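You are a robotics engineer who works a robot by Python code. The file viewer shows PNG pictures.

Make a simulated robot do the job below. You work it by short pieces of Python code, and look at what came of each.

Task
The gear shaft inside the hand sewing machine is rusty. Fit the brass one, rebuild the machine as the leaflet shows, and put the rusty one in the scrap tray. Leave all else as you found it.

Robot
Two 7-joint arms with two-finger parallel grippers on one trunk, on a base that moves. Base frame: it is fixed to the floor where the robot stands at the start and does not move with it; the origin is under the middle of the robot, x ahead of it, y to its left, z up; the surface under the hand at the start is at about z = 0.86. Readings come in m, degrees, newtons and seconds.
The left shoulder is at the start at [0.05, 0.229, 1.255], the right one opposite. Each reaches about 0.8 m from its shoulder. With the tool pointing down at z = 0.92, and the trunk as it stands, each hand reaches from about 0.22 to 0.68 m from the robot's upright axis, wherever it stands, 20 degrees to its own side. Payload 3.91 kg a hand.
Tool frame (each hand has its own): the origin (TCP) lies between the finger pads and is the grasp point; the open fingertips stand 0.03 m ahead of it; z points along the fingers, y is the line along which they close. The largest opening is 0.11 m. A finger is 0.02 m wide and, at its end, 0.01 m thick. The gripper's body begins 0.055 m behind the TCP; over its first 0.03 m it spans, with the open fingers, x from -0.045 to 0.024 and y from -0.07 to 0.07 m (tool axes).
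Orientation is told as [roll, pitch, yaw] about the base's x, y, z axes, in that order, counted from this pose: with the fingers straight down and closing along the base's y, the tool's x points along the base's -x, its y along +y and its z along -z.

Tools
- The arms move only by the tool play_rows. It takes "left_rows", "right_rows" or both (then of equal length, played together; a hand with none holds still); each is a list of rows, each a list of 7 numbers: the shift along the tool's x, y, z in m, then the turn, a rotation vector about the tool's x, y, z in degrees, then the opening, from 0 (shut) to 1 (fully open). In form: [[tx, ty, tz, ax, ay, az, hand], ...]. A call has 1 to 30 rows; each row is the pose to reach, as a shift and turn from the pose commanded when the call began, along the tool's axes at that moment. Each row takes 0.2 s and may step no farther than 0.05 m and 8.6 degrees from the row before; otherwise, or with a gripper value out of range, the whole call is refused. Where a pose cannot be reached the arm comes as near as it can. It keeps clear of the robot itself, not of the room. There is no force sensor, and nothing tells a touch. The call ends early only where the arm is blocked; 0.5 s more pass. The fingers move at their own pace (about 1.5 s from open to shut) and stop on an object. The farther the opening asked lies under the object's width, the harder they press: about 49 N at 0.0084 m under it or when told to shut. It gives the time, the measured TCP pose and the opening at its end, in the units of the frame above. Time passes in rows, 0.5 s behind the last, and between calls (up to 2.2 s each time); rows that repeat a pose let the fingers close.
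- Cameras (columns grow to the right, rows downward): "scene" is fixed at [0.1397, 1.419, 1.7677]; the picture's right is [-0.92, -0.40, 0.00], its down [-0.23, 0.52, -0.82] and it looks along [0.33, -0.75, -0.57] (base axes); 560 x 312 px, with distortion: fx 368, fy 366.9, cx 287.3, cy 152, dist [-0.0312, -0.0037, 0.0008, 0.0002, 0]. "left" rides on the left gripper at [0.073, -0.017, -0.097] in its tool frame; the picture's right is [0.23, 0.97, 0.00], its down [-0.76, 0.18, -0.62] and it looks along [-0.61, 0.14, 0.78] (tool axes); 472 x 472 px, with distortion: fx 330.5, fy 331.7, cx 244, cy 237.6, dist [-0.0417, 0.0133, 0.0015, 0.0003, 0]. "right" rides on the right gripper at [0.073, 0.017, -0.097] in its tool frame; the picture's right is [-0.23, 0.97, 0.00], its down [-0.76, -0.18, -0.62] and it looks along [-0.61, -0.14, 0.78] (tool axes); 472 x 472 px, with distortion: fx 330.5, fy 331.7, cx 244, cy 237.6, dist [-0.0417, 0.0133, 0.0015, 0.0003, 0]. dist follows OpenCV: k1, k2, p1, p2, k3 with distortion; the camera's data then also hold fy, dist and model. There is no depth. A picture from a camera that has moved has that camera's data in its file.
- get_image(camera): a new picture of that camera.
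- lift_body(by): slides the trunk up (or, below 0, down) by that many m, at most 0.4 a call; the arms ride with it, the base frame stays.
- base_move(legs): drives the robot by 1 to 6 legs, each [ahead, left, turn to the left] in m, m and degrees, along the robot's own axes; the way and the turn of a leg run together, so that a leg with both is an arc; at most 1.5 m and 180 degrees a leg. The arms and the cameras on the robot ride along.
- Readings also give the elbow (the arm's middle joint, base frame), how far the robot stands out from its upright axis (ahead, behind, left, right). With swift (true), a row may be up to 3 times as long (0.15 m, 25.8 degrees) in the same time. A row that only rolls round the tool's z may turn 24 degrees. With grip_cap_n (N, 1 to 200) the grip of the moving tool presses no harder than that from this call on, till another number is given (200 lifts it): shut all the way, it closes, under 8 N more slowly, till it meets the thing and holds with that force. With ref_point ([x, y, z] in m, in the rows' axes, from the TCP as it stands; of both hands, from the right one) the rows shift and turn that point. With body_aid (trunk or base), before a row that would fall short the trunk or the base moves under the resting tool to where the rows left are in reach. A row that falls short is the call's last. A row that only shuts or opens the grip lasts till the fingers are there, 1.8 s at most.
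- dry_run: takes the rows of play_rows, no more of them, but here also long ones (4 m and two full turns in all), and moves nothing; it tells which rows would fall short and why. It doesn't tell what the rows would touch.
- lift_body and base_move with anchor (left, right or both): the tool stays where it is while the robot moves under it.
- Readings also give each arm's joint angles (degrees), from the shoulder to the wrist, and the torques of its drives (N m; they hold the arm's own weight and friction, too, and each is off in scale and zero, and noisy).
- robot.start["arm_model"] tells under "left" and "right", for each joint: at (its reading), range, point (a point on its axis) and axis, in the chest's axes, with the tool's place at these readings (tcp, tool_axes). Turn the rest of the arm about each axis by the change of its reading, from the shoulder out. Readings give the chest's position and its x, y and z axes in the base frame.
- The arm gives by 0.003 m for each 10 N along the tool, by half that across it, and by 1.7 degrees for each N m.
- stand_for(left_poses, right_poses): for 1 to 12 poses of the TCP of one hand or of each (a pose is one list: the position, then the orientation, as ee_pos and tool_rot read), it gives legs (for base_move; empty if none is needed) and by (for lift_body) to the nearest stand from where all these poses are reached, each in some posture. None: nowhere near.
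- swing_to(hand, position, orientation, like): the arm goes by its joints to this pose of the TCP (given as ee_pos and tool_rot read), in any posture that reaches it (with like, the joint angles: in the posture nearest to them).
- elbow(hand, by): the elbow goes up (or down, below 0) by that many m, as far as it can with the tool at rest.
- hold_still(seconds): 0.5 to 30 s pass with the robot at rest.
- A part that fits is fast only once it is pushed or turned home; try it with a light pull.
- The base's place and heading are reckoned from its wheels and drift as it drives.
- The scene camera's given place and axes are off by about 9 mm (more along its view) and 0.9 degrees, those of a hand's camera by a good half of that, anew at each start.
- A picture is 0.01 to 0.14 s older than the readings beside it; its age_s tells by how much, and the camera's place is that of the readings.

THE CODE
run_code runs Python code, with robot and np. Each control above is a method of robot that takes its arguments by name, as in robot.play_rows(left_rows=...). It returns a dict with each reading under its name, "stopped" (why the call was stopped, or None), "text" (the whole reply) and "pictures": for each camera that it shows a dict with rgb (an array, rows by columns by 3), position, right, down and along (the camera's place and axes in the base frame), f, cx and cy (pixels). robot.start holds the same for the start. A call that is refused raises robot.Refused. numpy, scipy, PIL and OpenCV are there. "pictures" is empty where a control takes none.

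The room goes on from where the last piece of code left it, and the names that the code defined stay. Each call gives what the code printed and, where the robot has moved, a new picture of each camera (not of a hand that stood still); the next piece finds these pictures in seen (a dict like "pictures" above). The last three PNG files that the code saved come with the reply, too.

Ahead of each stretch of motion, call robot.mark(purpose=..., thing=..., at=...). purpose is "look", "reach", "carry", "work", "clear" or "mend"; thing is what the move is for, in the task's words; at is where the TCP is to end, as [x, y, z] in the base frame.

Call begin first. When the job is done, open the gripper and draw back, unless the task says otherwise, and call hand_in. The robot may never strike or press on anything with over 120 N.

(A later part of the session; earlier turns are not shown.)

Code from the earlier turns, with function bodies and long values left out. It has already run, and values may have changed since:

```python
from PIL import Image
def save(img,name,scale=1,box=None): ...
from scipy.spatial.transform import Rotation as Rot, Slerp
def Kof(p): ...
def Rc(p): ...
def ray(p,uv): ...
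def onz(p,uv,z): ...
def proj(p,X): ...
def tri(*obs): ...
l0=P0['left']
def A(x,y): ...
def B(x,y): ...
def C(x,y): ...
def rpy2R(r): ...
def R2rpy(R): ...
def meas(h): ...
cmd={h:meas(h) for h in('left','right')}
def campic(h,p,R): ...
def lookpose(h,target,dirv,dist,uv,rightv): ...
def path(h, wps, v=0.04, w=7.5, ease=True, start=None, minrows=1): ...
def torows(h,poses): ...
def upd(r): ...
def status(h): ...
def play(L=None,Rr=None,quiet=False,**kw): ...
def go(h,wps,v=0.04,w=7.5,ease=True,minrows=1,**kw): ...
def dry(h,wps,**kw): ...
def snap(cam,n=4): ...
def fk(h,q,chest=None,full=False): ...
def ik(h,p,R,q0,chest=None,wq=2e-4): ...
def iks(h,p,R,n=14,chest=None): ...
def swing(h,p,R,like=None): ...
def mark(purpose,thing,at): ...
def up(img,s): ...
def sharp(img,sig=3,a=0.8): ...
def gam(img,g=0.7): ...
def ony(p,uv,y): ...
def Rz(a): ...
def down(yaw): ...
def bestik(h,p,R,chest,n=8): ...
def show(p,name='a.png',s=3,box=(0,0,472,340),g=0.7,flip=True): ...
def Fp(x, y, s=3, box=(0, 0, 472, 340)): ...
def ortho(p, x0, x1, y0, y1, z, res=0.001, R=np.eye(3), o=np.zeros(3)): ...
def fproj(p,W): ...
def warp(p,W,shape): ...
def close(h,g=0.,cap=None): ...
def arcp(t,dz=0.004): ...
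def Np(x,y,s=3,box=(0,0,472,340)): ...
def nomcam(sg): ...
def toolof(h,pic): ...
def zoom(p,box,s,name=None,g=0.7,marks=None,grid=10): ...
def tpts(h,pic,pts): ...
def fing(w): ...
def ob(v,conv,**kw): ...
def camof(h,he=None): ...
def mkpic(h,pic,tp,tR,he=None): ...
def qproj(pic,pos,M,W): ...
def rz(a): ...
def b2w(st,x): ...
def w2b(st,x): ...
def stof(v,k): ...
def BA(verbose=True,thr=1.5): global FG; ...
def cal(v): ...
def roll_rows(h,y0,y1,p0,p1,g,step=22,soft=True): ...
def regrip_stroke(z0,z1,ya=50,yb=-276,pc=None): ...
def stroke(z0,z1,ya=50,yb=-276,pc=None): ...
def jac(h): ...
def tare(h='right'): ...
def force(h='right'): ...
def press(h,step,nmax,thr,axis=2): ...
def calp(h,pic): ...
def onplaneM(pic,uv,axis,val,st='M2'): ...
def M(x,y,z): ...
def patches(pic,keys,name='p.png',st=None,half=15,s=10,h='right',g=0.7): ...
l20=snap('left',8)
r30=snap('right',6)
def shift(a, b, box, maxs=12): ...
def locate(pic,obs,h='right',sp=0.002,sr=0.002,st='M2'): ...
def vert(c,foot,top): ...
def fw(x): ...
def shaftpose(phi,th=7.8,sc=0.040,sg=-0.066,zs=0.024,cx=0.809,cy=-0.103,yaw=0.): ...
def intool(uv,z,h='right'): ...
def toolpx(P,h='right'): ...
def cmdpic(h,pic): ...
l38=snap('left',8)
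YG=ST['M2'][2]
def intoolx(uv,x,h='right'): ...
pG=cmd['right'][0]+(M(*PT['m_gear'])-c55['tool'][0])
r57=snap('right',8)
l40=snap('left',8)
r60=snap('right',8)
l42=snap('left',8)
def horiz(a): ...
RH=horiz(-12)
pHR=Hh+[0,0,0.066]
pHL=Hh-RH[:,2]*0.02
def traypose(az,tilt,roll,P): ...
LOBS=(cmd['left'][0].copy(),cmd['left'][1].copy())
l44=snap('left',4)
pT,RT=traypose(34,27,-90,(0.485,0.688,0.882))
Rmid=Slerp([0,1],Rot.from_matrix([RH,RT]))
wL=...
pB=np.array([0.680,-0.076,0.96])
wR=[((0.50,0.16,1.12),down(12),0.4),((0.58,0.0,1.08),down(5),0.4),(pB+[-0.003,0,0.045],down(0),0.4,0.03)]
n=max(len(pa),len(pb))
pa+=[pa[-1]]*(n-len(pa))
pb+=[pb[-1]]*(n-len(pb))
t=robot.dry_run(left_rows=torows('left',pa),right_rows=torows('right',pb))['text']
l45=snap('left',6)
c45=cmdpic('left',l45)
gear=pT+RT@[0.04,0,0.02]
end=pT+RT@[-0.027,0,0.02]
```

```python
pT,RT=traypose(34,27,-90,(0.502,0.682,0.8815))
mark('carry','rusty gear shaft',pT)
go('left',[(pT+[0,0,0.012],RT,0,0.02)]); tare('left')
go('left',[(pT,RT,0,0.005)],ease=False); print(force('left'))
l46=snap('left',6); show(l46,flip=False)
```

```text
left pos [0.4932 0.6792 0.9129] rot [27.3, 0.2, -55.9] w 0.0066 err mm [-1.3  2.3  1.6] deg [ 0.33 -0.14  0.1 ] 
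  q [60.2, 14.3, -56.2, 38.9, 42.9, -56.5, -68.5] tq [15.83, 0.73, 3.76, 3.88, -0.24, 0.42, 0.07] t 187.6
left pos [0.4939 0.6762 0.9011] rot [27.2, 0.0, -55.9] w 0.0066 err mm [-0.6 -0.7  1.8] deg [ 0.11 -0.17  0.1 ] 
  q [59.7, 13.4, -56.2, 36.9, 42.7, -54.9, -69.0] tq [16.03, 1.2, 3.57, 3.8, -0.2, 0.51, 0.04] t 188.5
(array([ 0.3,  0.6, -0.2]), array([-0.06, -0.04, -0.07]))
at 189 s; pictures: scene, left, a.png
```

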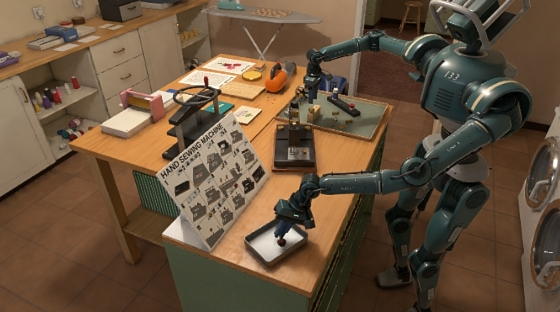

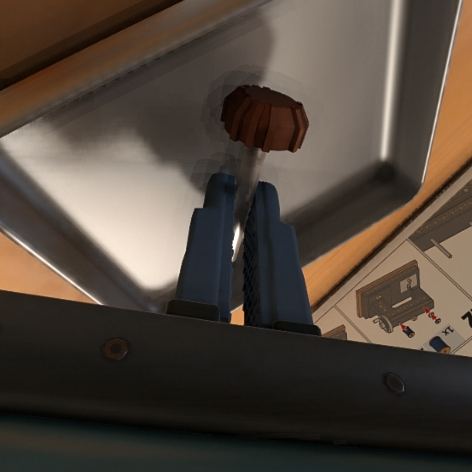

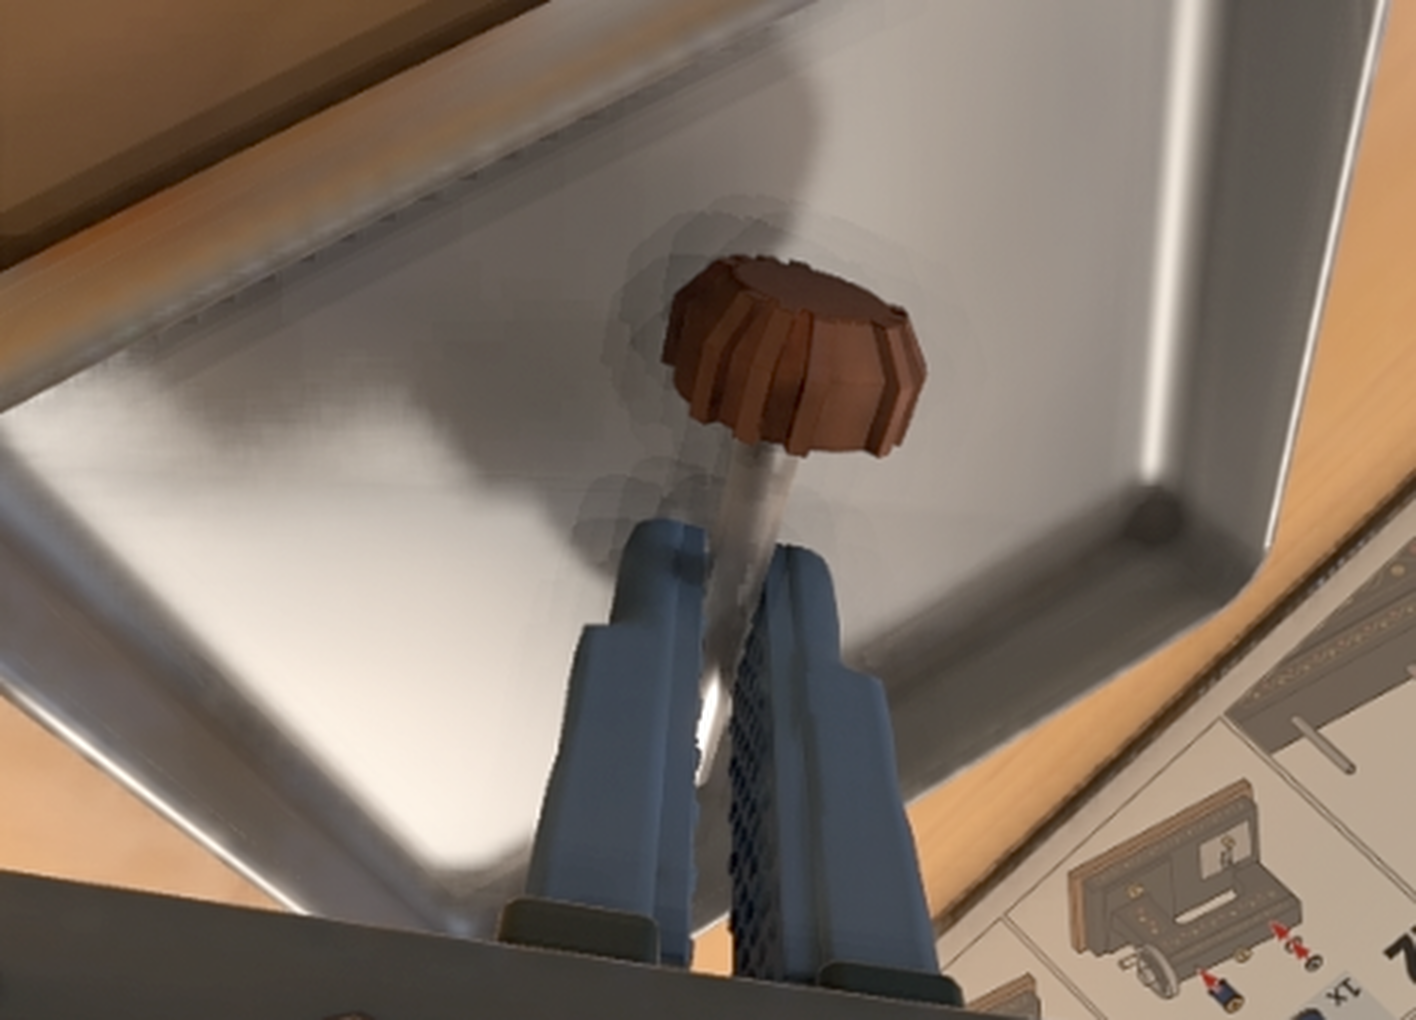

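```python
pT2=pT-[0,0,0.003]
play(L=[(pT2,RT,0),(pT2,RT,0)],quiet=True); print(force('left'))
mark('clear','rusty gear shaft',pT2-RT[:,2]*0.06)
play(L=[(pT2,RT,0.1),(pT2+[0,0,0.001],RT,0.17),(pT2+[0,0,0.003],RT,0.22),(pT2+[0,0,0.005]-RT[:,2]*0.008,RT,0.28),(pT2+[0,0,0.008]-RT[:,2]*0.025,RT,0.35),(pT2+[0,0,0.015]-RT[:,2]*0.05,RT,0.45)])
l47=snap('left',4); show(l47,flip=False)
Rm2=Slerp([0,1],Rot.from_matrix([RT,LOBS[1]]))
wL=[((0.44,0.52,1.04),Rm2(0.4).as_matrix(),0.8),(LOBS[0]+[-0.001,0.002,0],LOBS[1],1.0)]
dry('left',wL)
```

```text
(array([ 1.5,  0.5, -1.1]), array([-0.09,  0.06, -0.09]))
left pos [0.4771 0.6653 0.9555] rot [27.4, 0.1, -55.9] w 0.0497 err mm [ 1.4  1.1 -0.4] deg [ 0.31 -0.28  0.1 ] 
  q [59.7, 22.3, -57.8, 57.6, 43.2, -65.9, -60.4] tq [15.39, 0.52, 4.93, 3.17, -0.12, 0.36, -0.01] t 191.4
20 every row is in reach
at 191 s; pictures: scene, left, a.png
```

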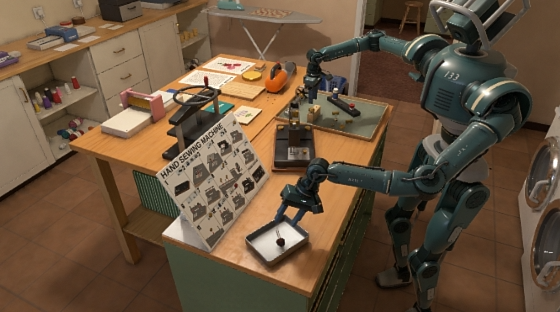

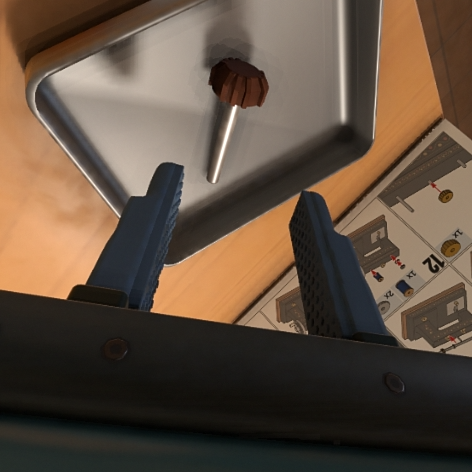

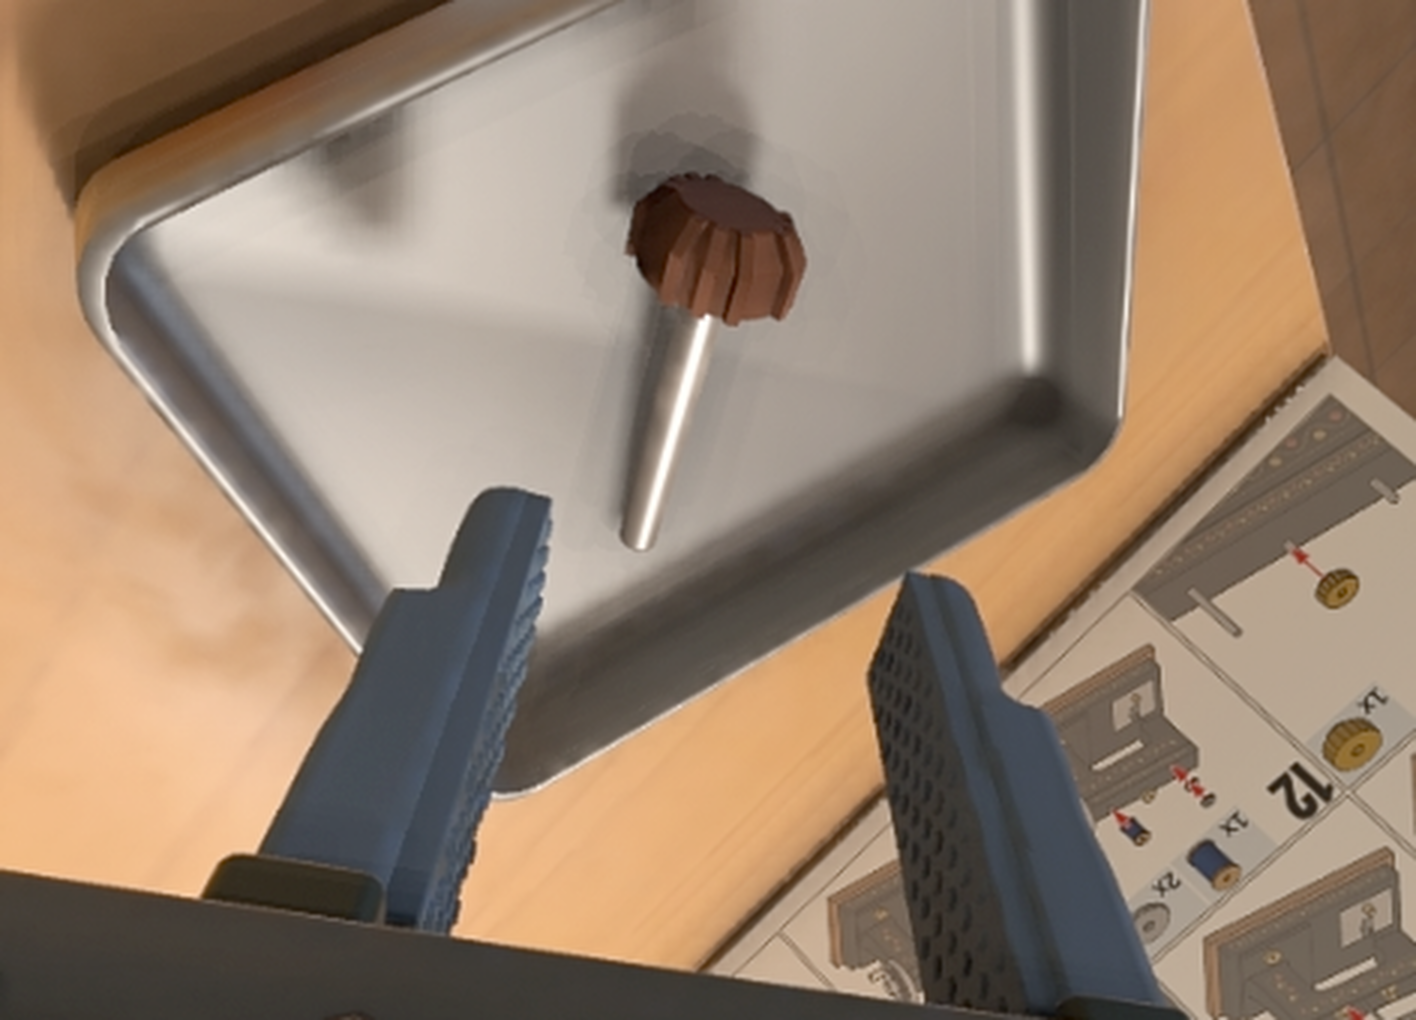

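```python
mark('look','sewing machine',LOBS[0])
go('left',wL,w=8)
l48=snap('left',8); r62=snap('right',8)
print(shift(l38,l48,(200,135,390,230),20),shift(l38,l48,(130,20,280,140),20),shift(l38,l48,(400,130,470,200),20))
Image.fromarray(np.hstack([zoom(r62,(200,100,300,200),8,g=0.7),zoom(l48,(392,130,472,230),8)])).save('a.png')
```

```text
left pos [0.4067 0.2888 1.0899] rot [-74.0, 77.2, 100.1] w 0.1096 err mm [-1.3  0.2 -0.2] deg [ 0.2  -0.01  0.3 ] 
  q [64.8, 27.2, -104.6, 124.9, -33.4, -62.5, -96.1] tq [9.91, 0.35, 5.77, 2.98, -0.88, -0.01, 0.07] t 195.6
(array([ 1.9975, -0.6318]), 0.95) (array([ 1.6528, -0.6571]), 0.95) (array([ 1.9276, -0.6102]), 0.94)
at 196 s; pictures: scene, left, a.png
```

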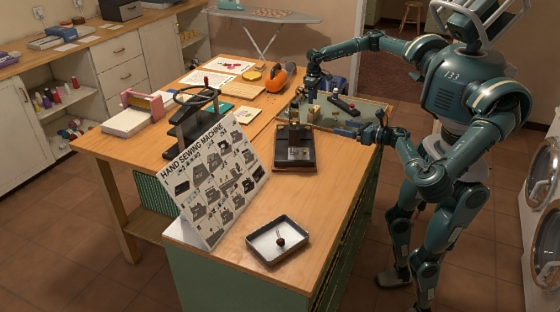

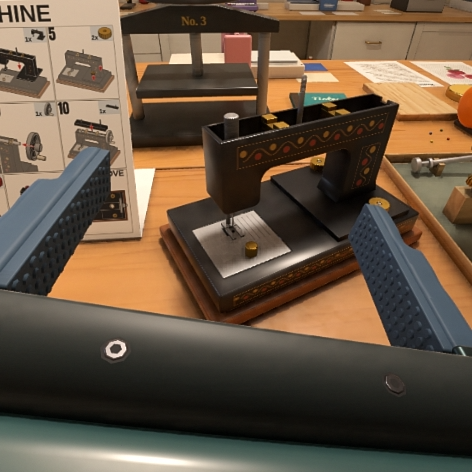

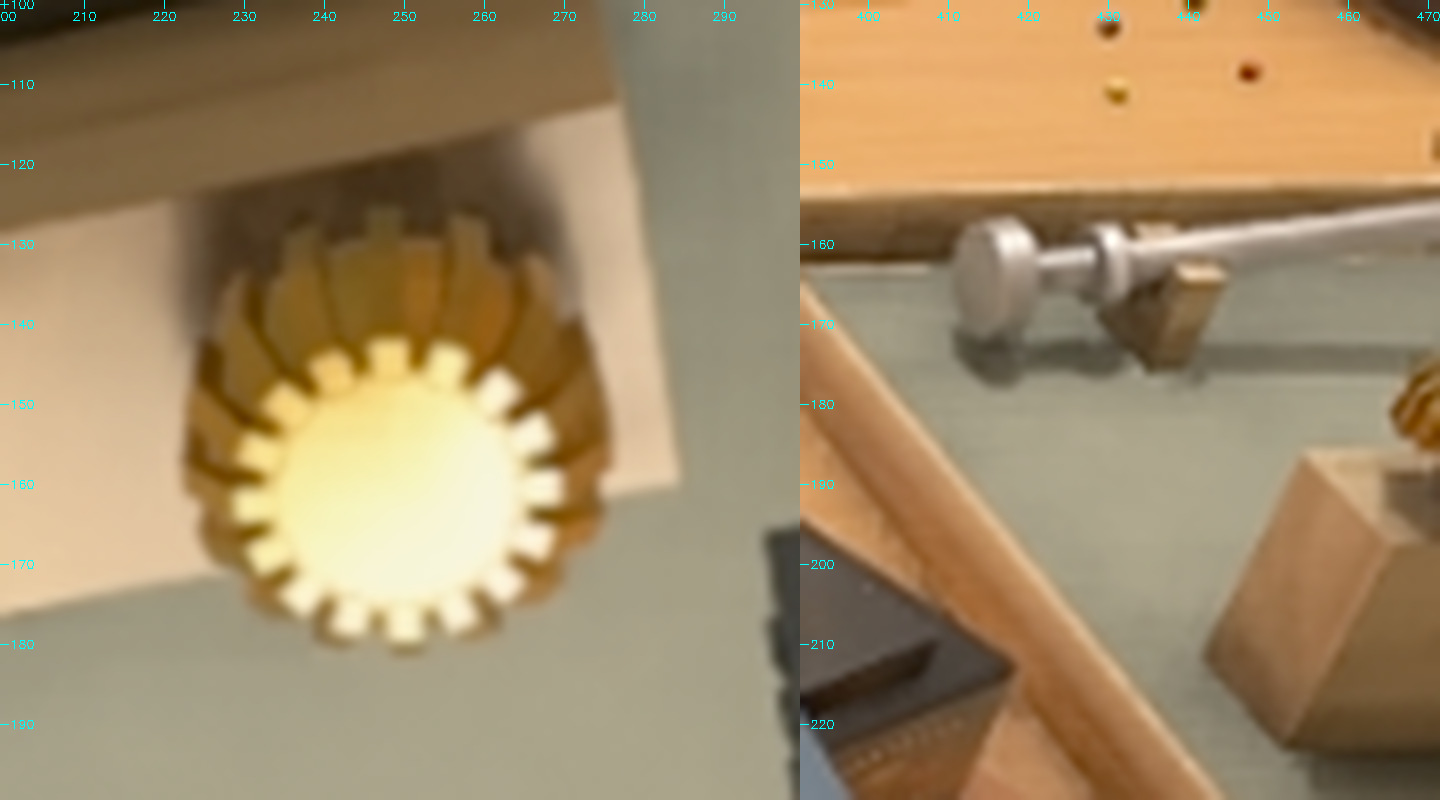

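```python
c30=mkpic('right',r30,np.array([0.69,-0.15,1.03]),down(-15)); c62=cmdpic('right',r62); c60=mkpic('right',r60,pG+[0,0,0.09],down(YG))
Image.fromarray(np.hstack([zoom(r60,(0,0,70,70),10),zoom(l44,(375,160,445,230),10)])).save('a.png')
print(tri((c30,(362.8,57)),(c62,(249.1,161))))
print([onz(c62,(249.1,161),z) for z in (0.934,0.936,0.938,0.94)])
print(proj(c60,[onz(c62,(249.1,161),z) for z in (0.934,0.936,0.938,0.94)]))
c44=mkpic('left',l44,pHL,RH); print(proj(c44,[onz(c62,(249.1,161),z) for z in (0.934,0.936,0.938,0.94)]))
print(tri((c30,Fp(688,701)),(c62,(141,166.5))))
# rusty gear in hand: top centre, stem tip
print(intool((246.2,207.5),1.0415-1.0203),intool((246,138.5),0.091))
```

```text
(array([ 0.6801, -0.0757,  0.9323]), array([0.0006, 0.0006]))
[array([ 0.6799, -0.0752,  0.934 ]), array([ 0.679, -0.075,  0.936]), array([ 0.6781, -0.0748,  0.938 ]), array([ 0.6771, -0.0746,  0.94  ])]
[[ 5.2594 33.4146]
 [ 3.6978 32.4227]
 [ 2.109  31.4134]
 [ 0.4924 30.3863]]
[[406.1987 190.1069]
 [407.29   189.1649]
 [408.3909 188.2144]
 [409.5017 187.2554]]
(array([ 0.6808, -0.1474,  0.9047]), array([0.0012, 0.0012]))
[ 0.0004 -0.0001  0.0212] [0.0018 0.0001 0.091 ]
at 196 s; pictures: a.png
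```

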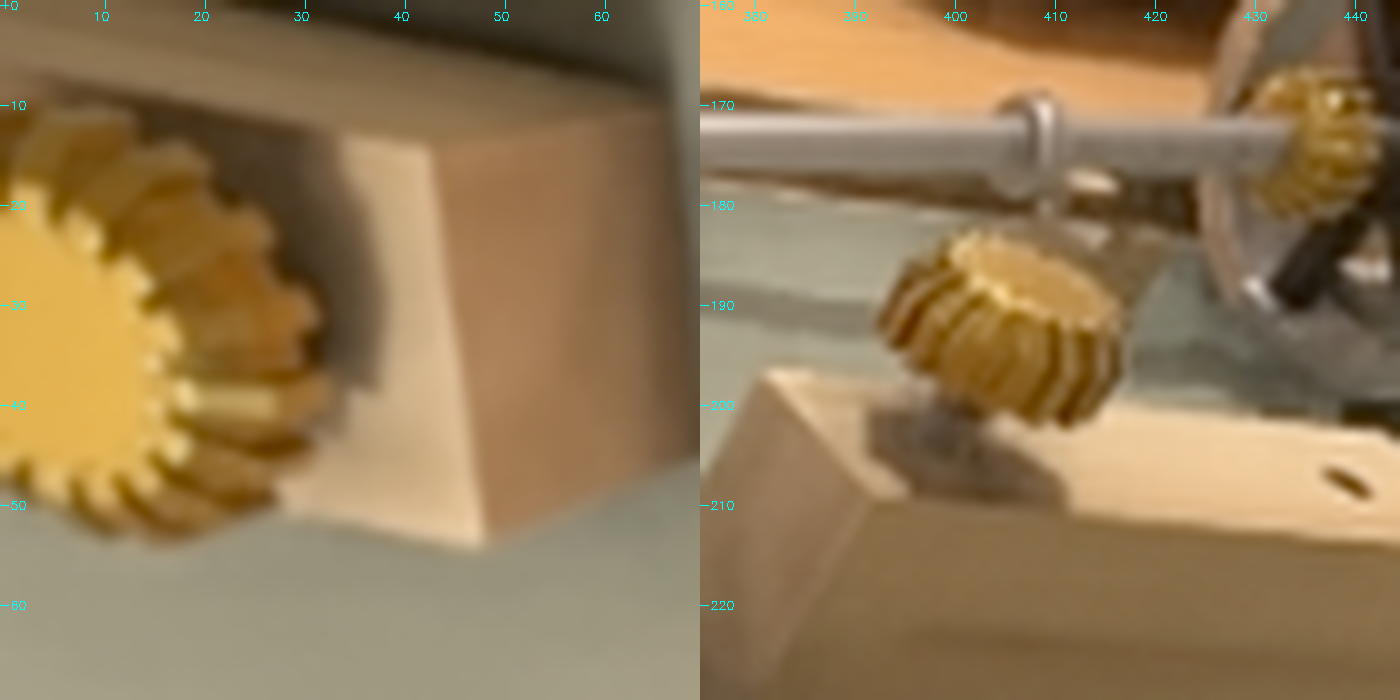

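```python
pB=np.array([0.679,-0.075,0.9575])
mark('reach','brass gear shaft',pB)
go('right',[(pB+[0,0,0.014],down(0),0.36)],v=0.012)
r63=snap('right',8); zoom(r63,(200,130,300,230),8,'a.png',g=0.7)
```

```text
right pos [ 0.6788 -0.0754  0.9715] rot [-0.2, 0.1, -0.1] w 0.0407 err mm [-0.2 -0.4  0. ] deg [-0.2  0.1 -0.1] 
  q [60.3, 77.4, -74.7, 84.0, -94.8, 75.8, -139.0] tq [8.97, 5.18, 5.7, 0.84, -0.03, -0.05, 0.19] t 197.1
at 197 s; pictures: scene, right, a.png
```

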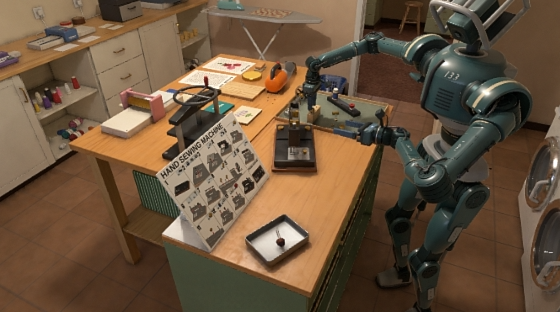

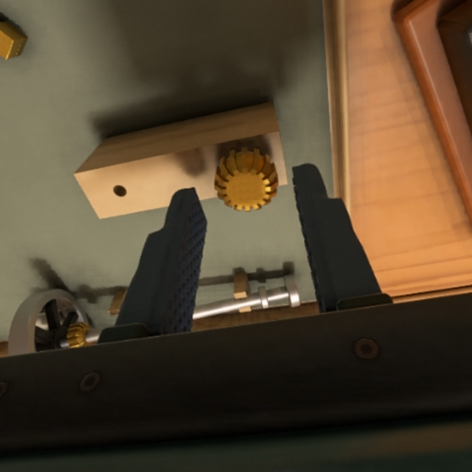

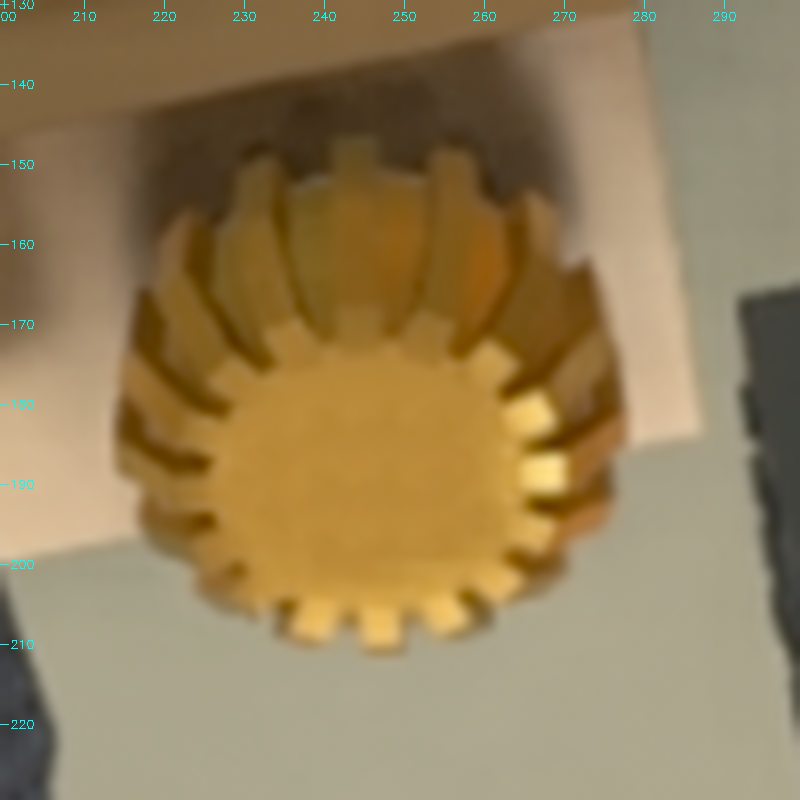

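```python
c63=cmdpic('right',r63)
print(tri((c63,(245.6,189.6)),(c62,(249.1,161))),tri((c63,(245.6,189.6)),(c30,(362.8,57))),tri((c63,(245.6,189.6)),(c60,(3.5,32.5))),tri((c63,(245.6,189.6)),(c44,(407.8,187.3))))
g=onz(c63,(245.6,189.6),0.936); print(g)
pB=np.array([g[0],g[1],0.9573])
go('right',[(pB,down(0),0.33)],v=0.006)
close('right',0); tare()
r64=snap('right',8)
Image.fromarray(np.hstack([zoom(r64,(200,130,300,250),7,g=0.7),zoom(r60,(200,130,300,250),7,g=0.5)])).save('a.png')
```

```text
(array([ 0.6806, -0.0756,  0.9324]), array([0.0002, 0.0002])) (array([ 0.6796, -0.0759,  0.9333]), array([0.0005, 0.0005])) (array([ 0.6791, -0.0755,  0.9352]), array([0.0002, 0.0002])) (array([ 0.6781, -0.0745,  0.9384]), array([0.001, 0.001]))
[ 0.6785 -0.0753  0.936 ]
right pos [ 0.6789 -0.0753  0.9571] rot [-0.1, 0.1, -0.1] w 0.0374 err mm [ 0.4  0.  -0.2] deg [-0.1  0.1 -0.1] 
  q [58.9, 76.5, -75.3, 83.0, -95.1, 73.9, -139.1] tq [9.2, 6.26, 5.36, 0.98, -0.01, -0.08, 0.17] t 198.4
right pos [ 0.679  -0.0762  0.958 ] rot [-0.2, 0.1, -0.1] w 0.0285 err mm [ 0.5 -0.9  0.7] deg [-0.2  0.1 -0.1] 
  q [58.9, 76.5, -75.3, 83.0, -95.2, 73.9, -139.1] tq [9.88, 4.74, 5.93, 1.24, 0.21, -0.07, 0.16] t 198.9
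at 199 s; pictures: scene, right, a.png
```

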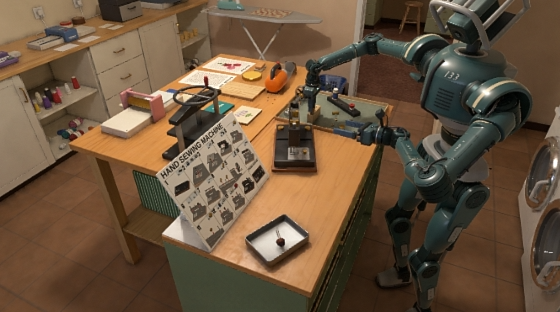

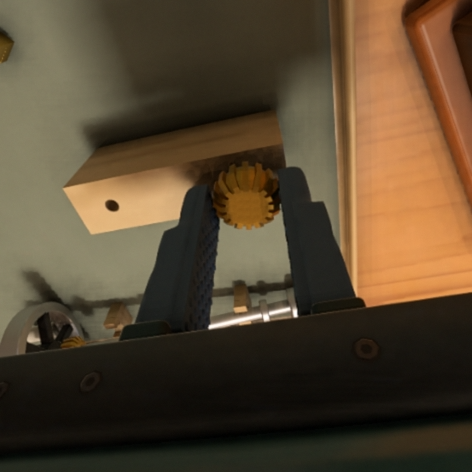

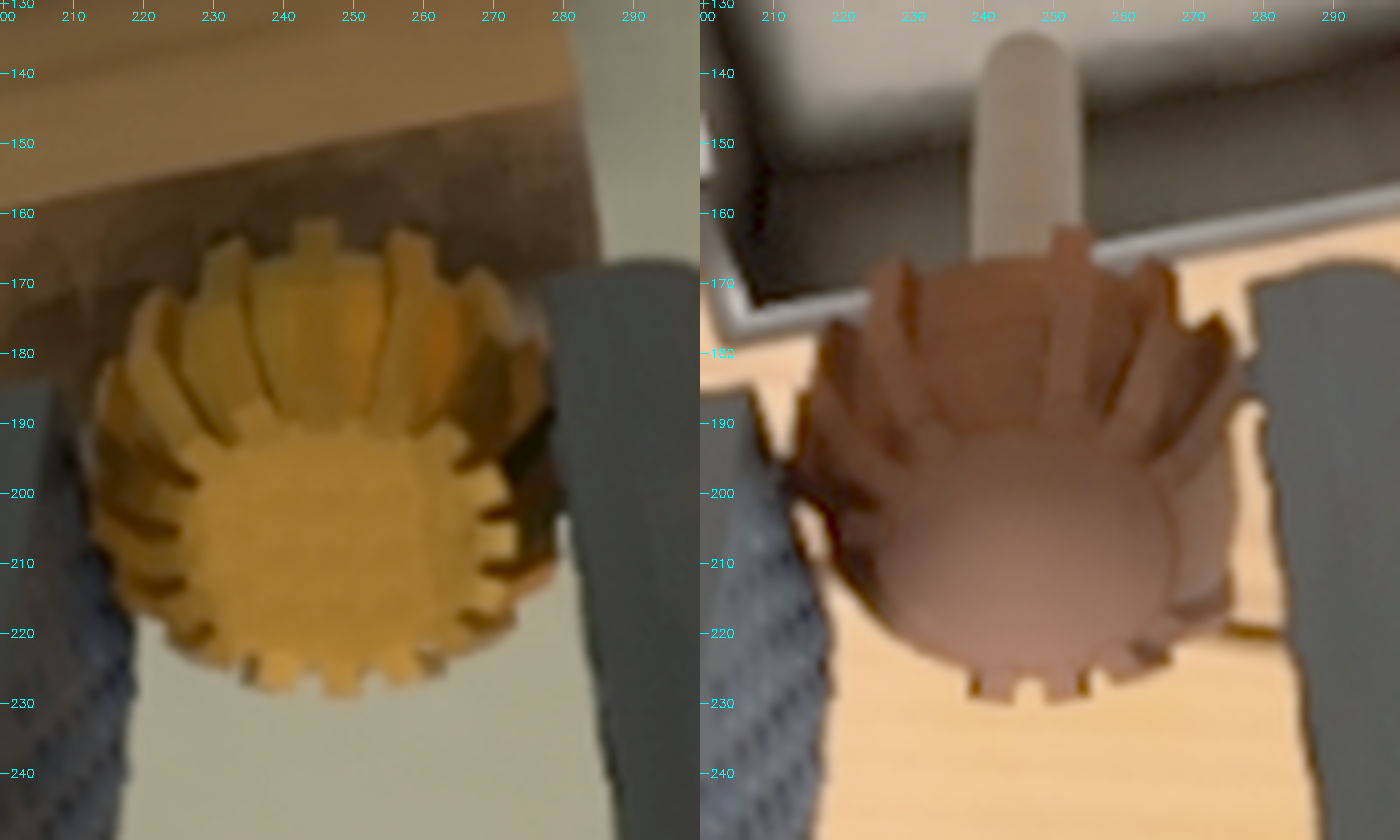

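```python
mark('carry','brass gear shaft',pG)
go('right',[(pB+[0,0,0.004],None,0,0.004),(pB+[0,0,0.02],None,0,0.008)],ease=False); F=force(); print(F)
if F[0][2]<6:
    go('right',[(pB+[0,0,0.062],None,0,0.015),((0.683,-0.04,1.11),down(10),0,0.035),((0.687,0.04,1.15),down(18),0,0.035),(pG+[0,0,0.105],down(YG),0,0.025),(pG+[0,0,0.09],down(YG),0,0.008)])
```

```text
right pos [ 0.6783 -0.0751  0.9759] rot [-0.2, 0.1, -0.1] w 0.0285 err mm [-0.2  0.2 -1.4] deg [-0.2  0.1 -0.1] 
  q [60.4, 77.7, -74.0, 84.5, -94.9, 76.7, -138.9] tq [10.18, 5.81, 6.15, 1.13, 0.23, -0.08, 0.09] t 199.9
(array([-0.2, -1.1,  1.2]), array([ 0.18, -0.02,  0.06]))
right pos [0.6906 0.1174 1.1318] rot [-0.1, -0.1, 22.8] w 0.0285 err mm [-0.2  0.9  0.3] deg [-0.05 -0.13 -0.18] 
  q [80.6, 50.6, -66.0, 75.9, -100.3, 104.5, -145.5] tq [14.51, 1.48, 5.62, 1.65, 0.03, -0.1, 0.16] t 203.1
at 203 s; pictures: scene, right
```

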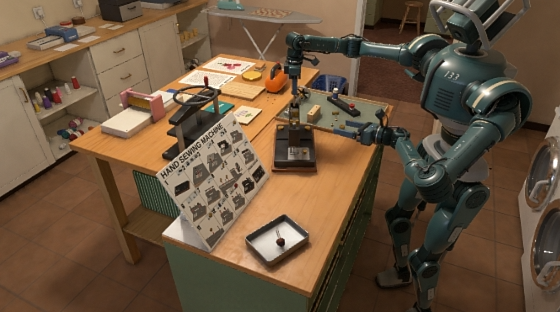

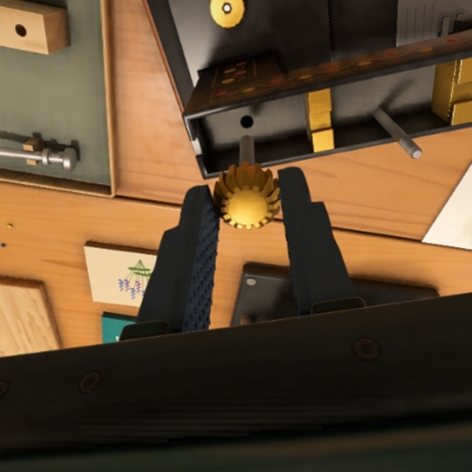

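```python
r65=snap('right',8); l49=snap('left',8)
Image.fromarray(np.hstack([zoom(r65,(215,105,280,180),11,g=0.5),zoom(r60,(215,105,280,180),11,g=0.5)])).save('a.png')
Image.fromarray(np.hstack([zoom(l49,(340,10,410,120),9),zoom(l42,(340,10,410,120),9)])).save('b.png')
print('hole',shift(r60,r65,(236,112,256,131)),'stem',shift(r60,r65,(236,131,256,150)),'saddle',shift(r60,r65,(300,85,340,155)),'left machine',shift(l42,l49,(230,125,395,200)),'left stem',shift(l42,l49,(356,80,372,104)))
```

```text
hole (array([ 0.5791, -0.8506]), 0.98) stem (array([0.1474, 0.0388]), 0.96) saddle (array([ 1.0602, -1.3056]), 0.98) left machine (array([ 1.6674, -0.3594]), 0.96) left stem (array([ 0.7532, -0.1049]), 0.94)
at 203 s; pictures: a.png, b.png
```

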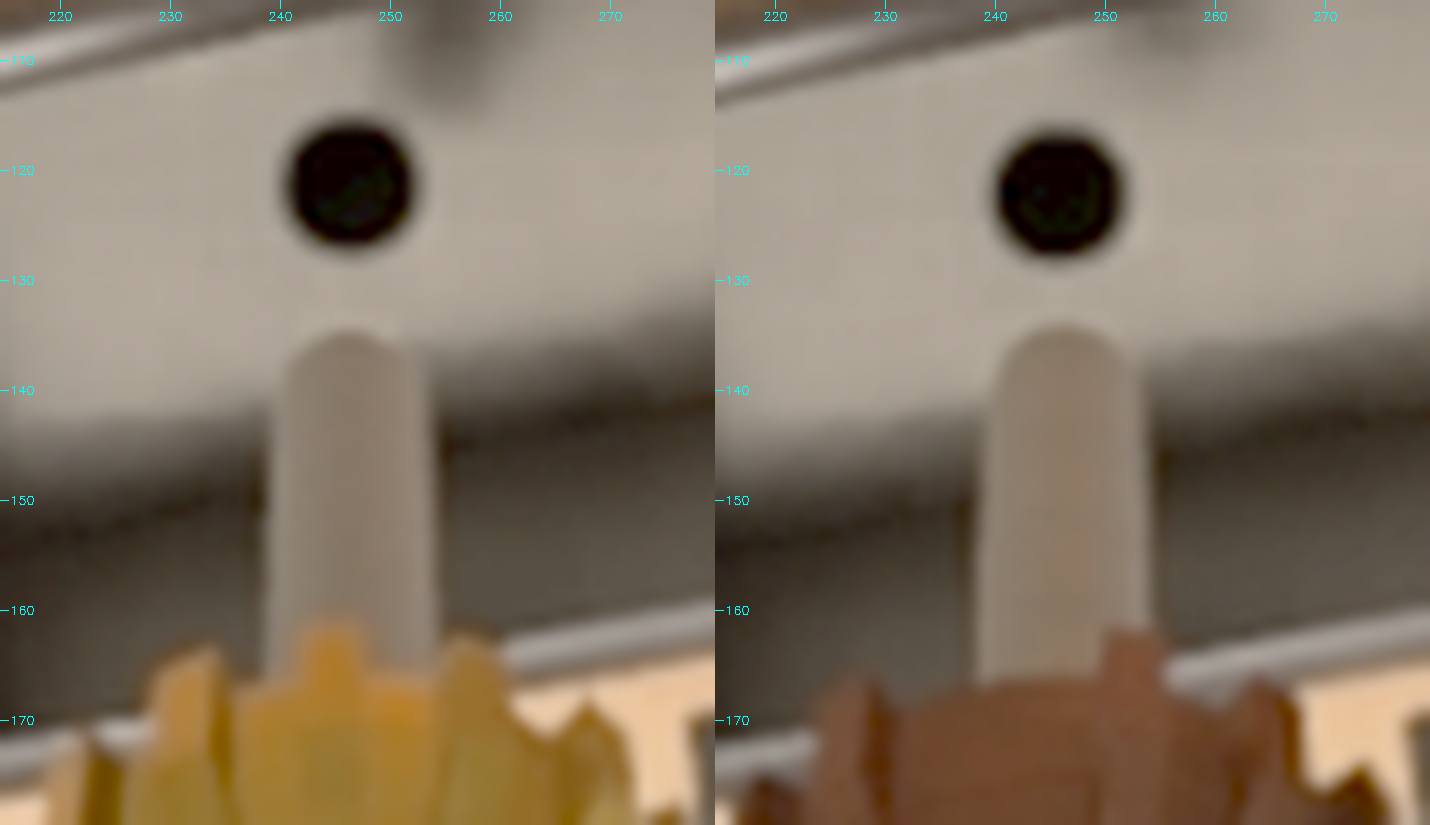

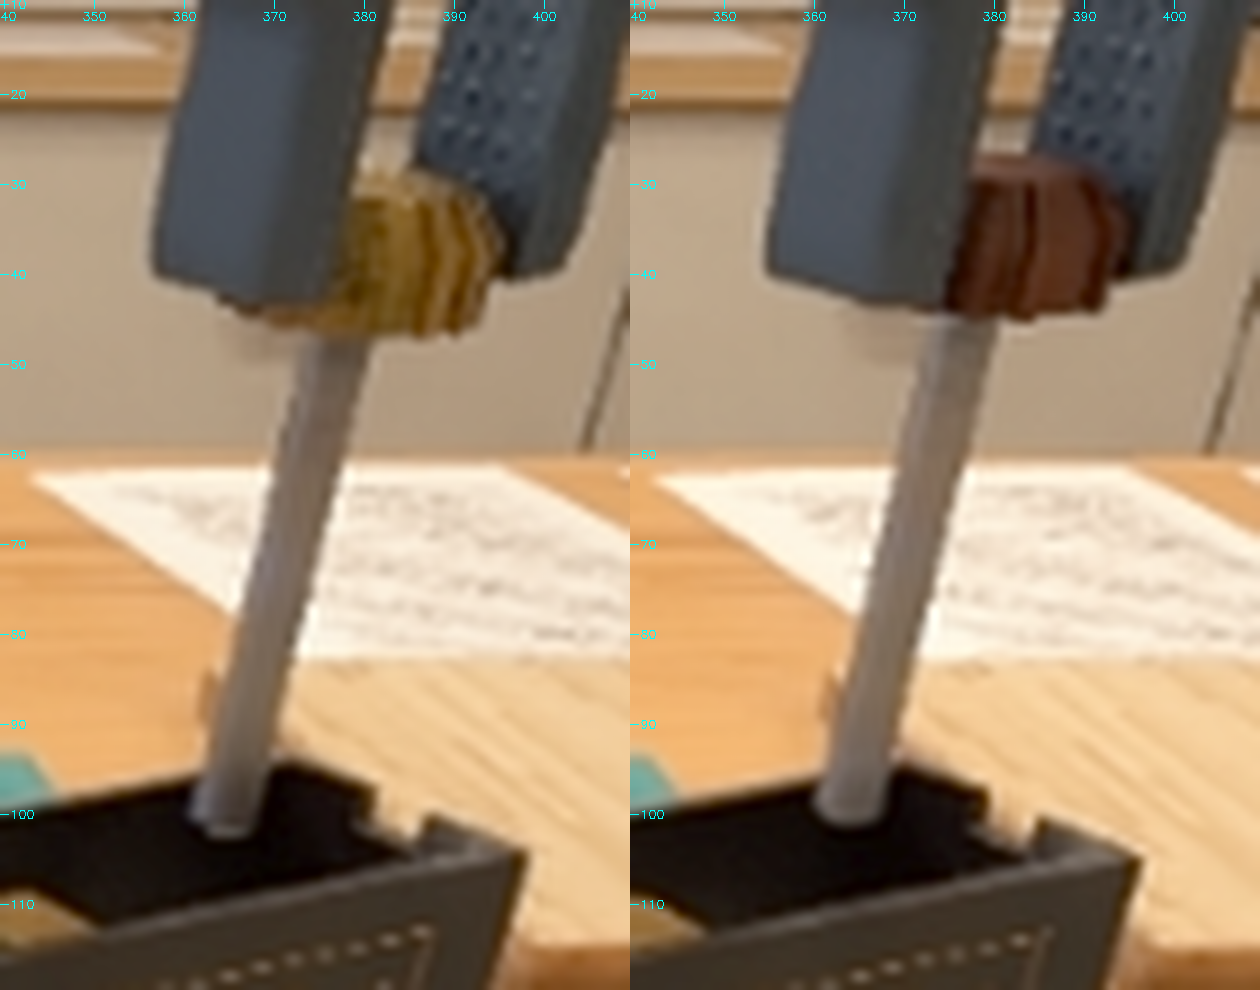

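```python
def shifted(c,sh):
    d=dict(c); d['cx']=c['cx']+sh[0]; d['cy']=c['cy']+sh[1]; return d
cl20=cal('l20')
def leftcal(pic): return shifted(cl20,shift(l20,pic,(232,150,385,260),20)[0])
cl=leftcal(l49); cl42=leftcal(l42)
c65=cmdpic('right',r65)
for nm,cr_,cl_,ur,ul in [('brass tip',c65,cl,(246.3,140.4),(364.6,101.2)),('rusty tip',c60,cl42,(246.1,140),(364,100))]:
    X,e_=tri((cr_,ur),(cl_,ul)); p,R=cr_['tool']; print(nm,R.T@(X-p),e_,X[2])
for z in (0.122,0.124): print('hole',intool((246.4,121.4),z),intool((245.8,122.2),z))
print('rusty in hole',intool((246.3,145),0.0835))
```

```text
brass tip [-0.0002 -0.0001  0.0931] [0. 0.] 1.0383945126000484
rusty tip [0.0009 0.     0.0911] [0. 0.] 1.0404012709019776
hole [0.0009 0.0002 0.122 ] [ 0.0005 -0.0003  0.122 ]
hole [0.0003 0.     0.124 ] [-0.0002 -0.0005  0.124 ]
rusty in hole [0.0011 0.0001 0.0835]
at 203 s; pictures: none, as the robot has not moved
```

```python
RG=down(YG); pI=pG+RG@[0.0008,0.0002,0]; tare()
go('right',[(pI+[0,0,0.063],RG,0,0.009)])
r66=snap('right',8); zoom(r66,(220,115,275,170),16,'a.png',g=0.45)
print(toolpx([[-0.0002,-0.0001,0.0931],[-0.0002,-0.0001,0.0965]]))
```

```text
right pos [0.6882 0.1175 1.105 ] rot [-0.1, -0.1, 22.8] w 0.0285 err mm [-1.8  1.2  0.5] deg [-0.05 -0.13 -0.18] 
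  q [81.7, 52.0, -73.1, 76.8, -97.5, 98.7, -144.8] tq [14.49, 1.27, 5.81, 1.39, 0.03, -0.04, 0.09] t 204.4
[[246.3625 140.4615]
 [246.3597 138.2188]]
at 204 s; pictures: scene, right, a.png
```

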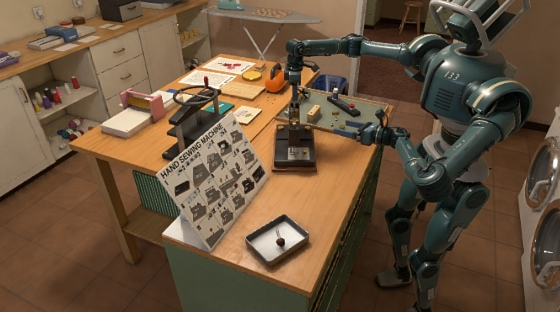

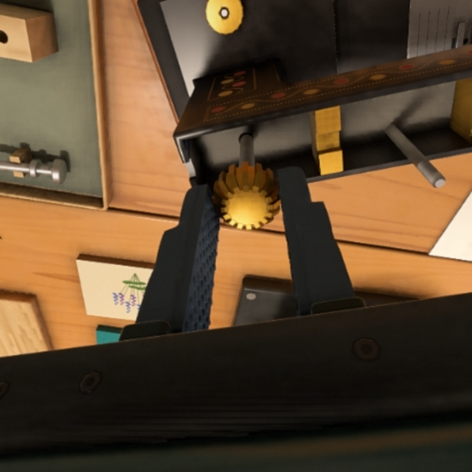

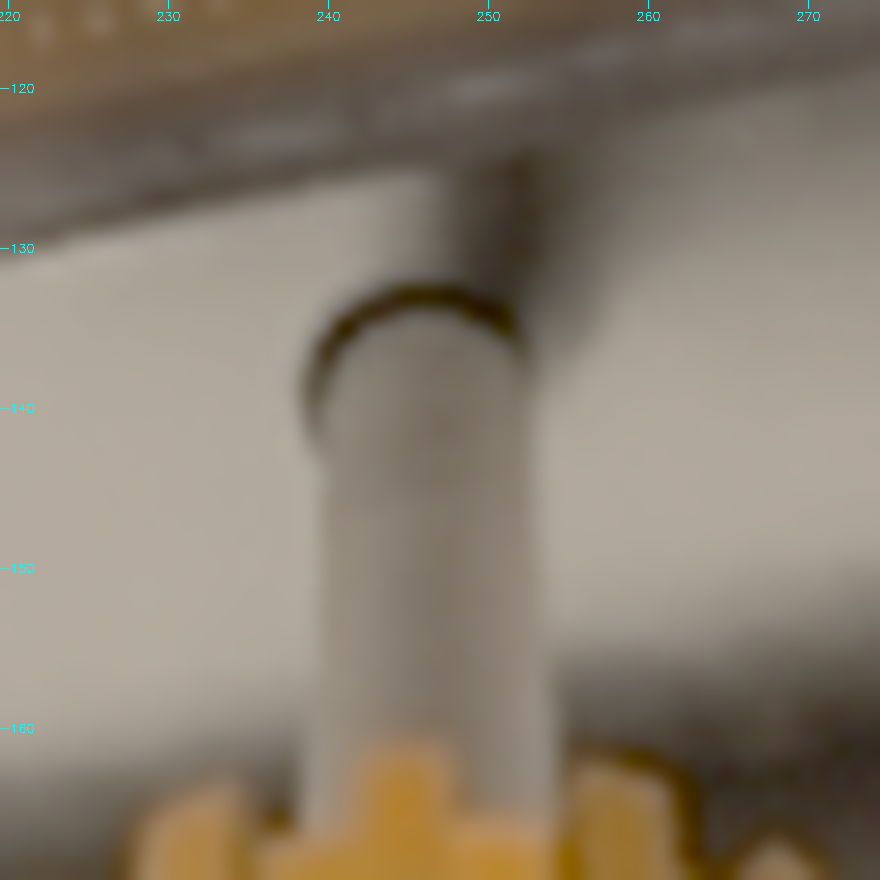

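```python
pI=pI+RG@[-0.0002,-0.0004,0]
go('right',[(pI+[0,0,0.061],RG,0,0.002),(pI+[0,0,0.053],RG,0,0.0025)],ease=False); F=force(); print(F)
r67=snap('right',6); l50=snap('left',6)
Image.fromarray(np.hstack([zoom(r67,(210,115,285,235),7,g=0.45),zoom(l50,(330,10,420,130),7)])).save('a.png')
```

```text
right pos [0.6883 0.1158 1.0949] rot [-0.1, -0.1, 22.8] w 0.0285 err mm [-2.1 -0.2  0.4] deg [-0.05 -0.13 -0.18] 
  q [80.7, 52.2, -73.4, 77.0, -97.8, 97.6, -144.9] tq [14.43, 1.4, 5.68, 1.4, -0.01, -0.08, 0.13] t 205.7
(array([ 0.5, -0.1, -0. ]), array([-0.01,  0.05,  0.03]))
at 206 s; pictures: scene, right, a.png
```

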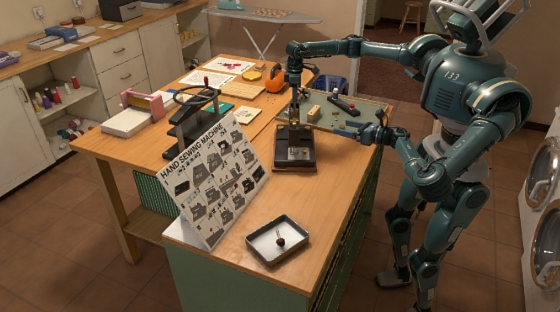

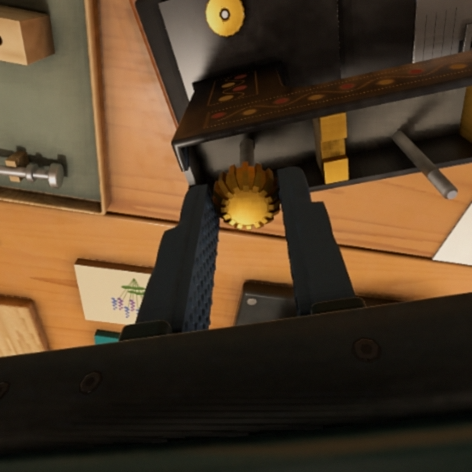

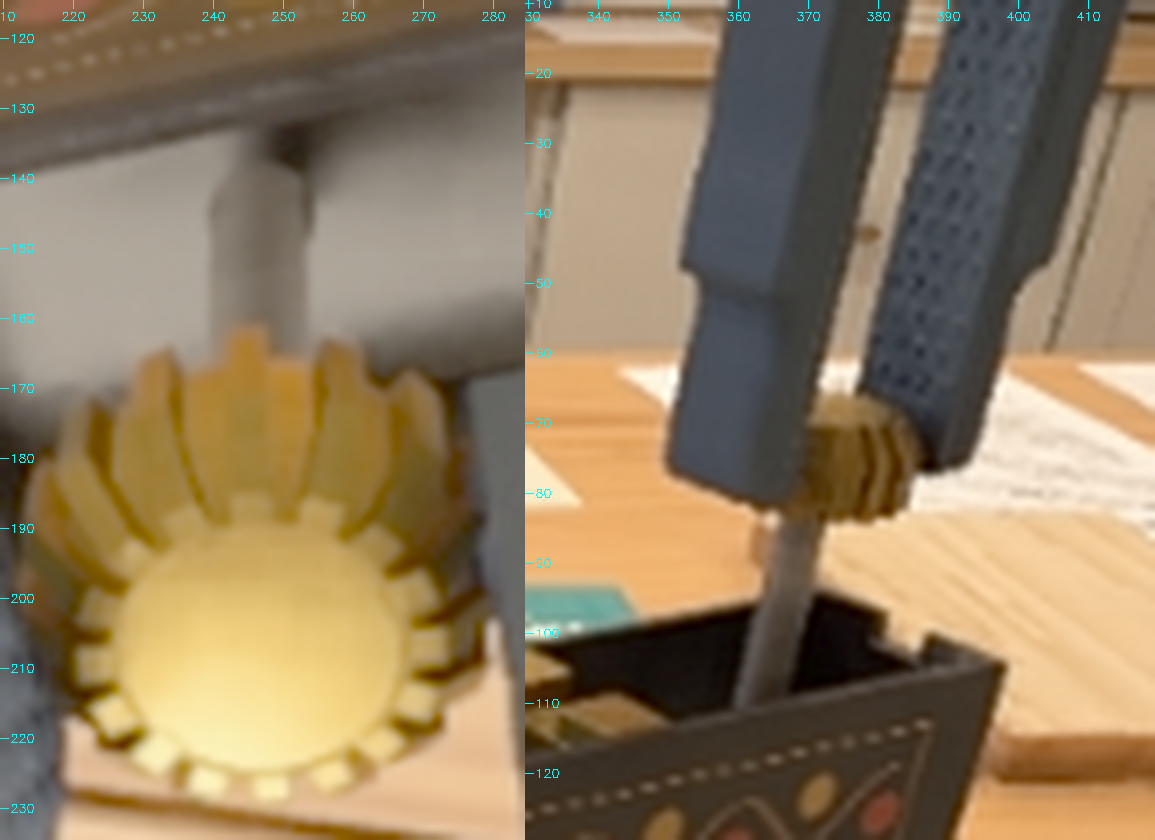

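```python
mark('work','brass gear shaft',pI)
go('right',[(pI+[0,0,0.008],RG,0,0.009)]); F=force(); print(F)
if F[0][2]>-5:
    tare(); go('right',[(pI+[0,0,-0.001],RG,0,0.003)],ease=False); print(force())
r68=snap('right',8); l51=snap('left',8)
print('machine',shift(r57,r68,(180,100,330,180)),'left machine',shift(l40,l51,(230,135,385,200)),'left finger',shift(l40,l51,(340,40,400,100)))
Image.fromarray(np.hstack([zoom(r68,(180,130,320,260),6,g=0.4),zoom(r57,(180,130,320,260),6,g=0.4)])).save('a.png')
```

```text
right pos [0.6887 0.116  1.0497] rot [-0.1, -0.1, 22.8] w 0.0285 err mm [-1.7 -0.   0.2] deg [-0.05 -0.13 -0.18] 
  q [76.1, 52.2, -74.6, 76.7, -99.4, 92.2, -145.1] tq [13.82, 1.59, 5.93, 1.09, -0.04, -0.09, 0.11] t 207.6
(array([ 1. , -0.4, -0.5]), array([0.06, 0.12, 0.04]))
right pos [0.6894 0.1157 1.0428] rot [0.0, -0.1, 22.8] w 0.0285 err mm [-1.  -0.3  2.3] deg [ 0.04 -0.09 -0.18] 
  q [75.5, 51.9, -74.8, 76.1, -99.6, 91.3, -145.4] tq [12.55, 0.98, 5.28, 0.97, -0.03, -0.16, 0.08] t 208.4
(array([ 0.3,  0.7, -2.7]), array([-0.05,  0.02,  0.03]))
machine (array([ 0.2948, -1.1812]), 0.87) left machine (array([ 1.5424, -0.2941]), 0.96) left finger (array([ 2.1934, -1.0567]), 0.94)
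at 208 s; pictures: scene, right, a.png
```

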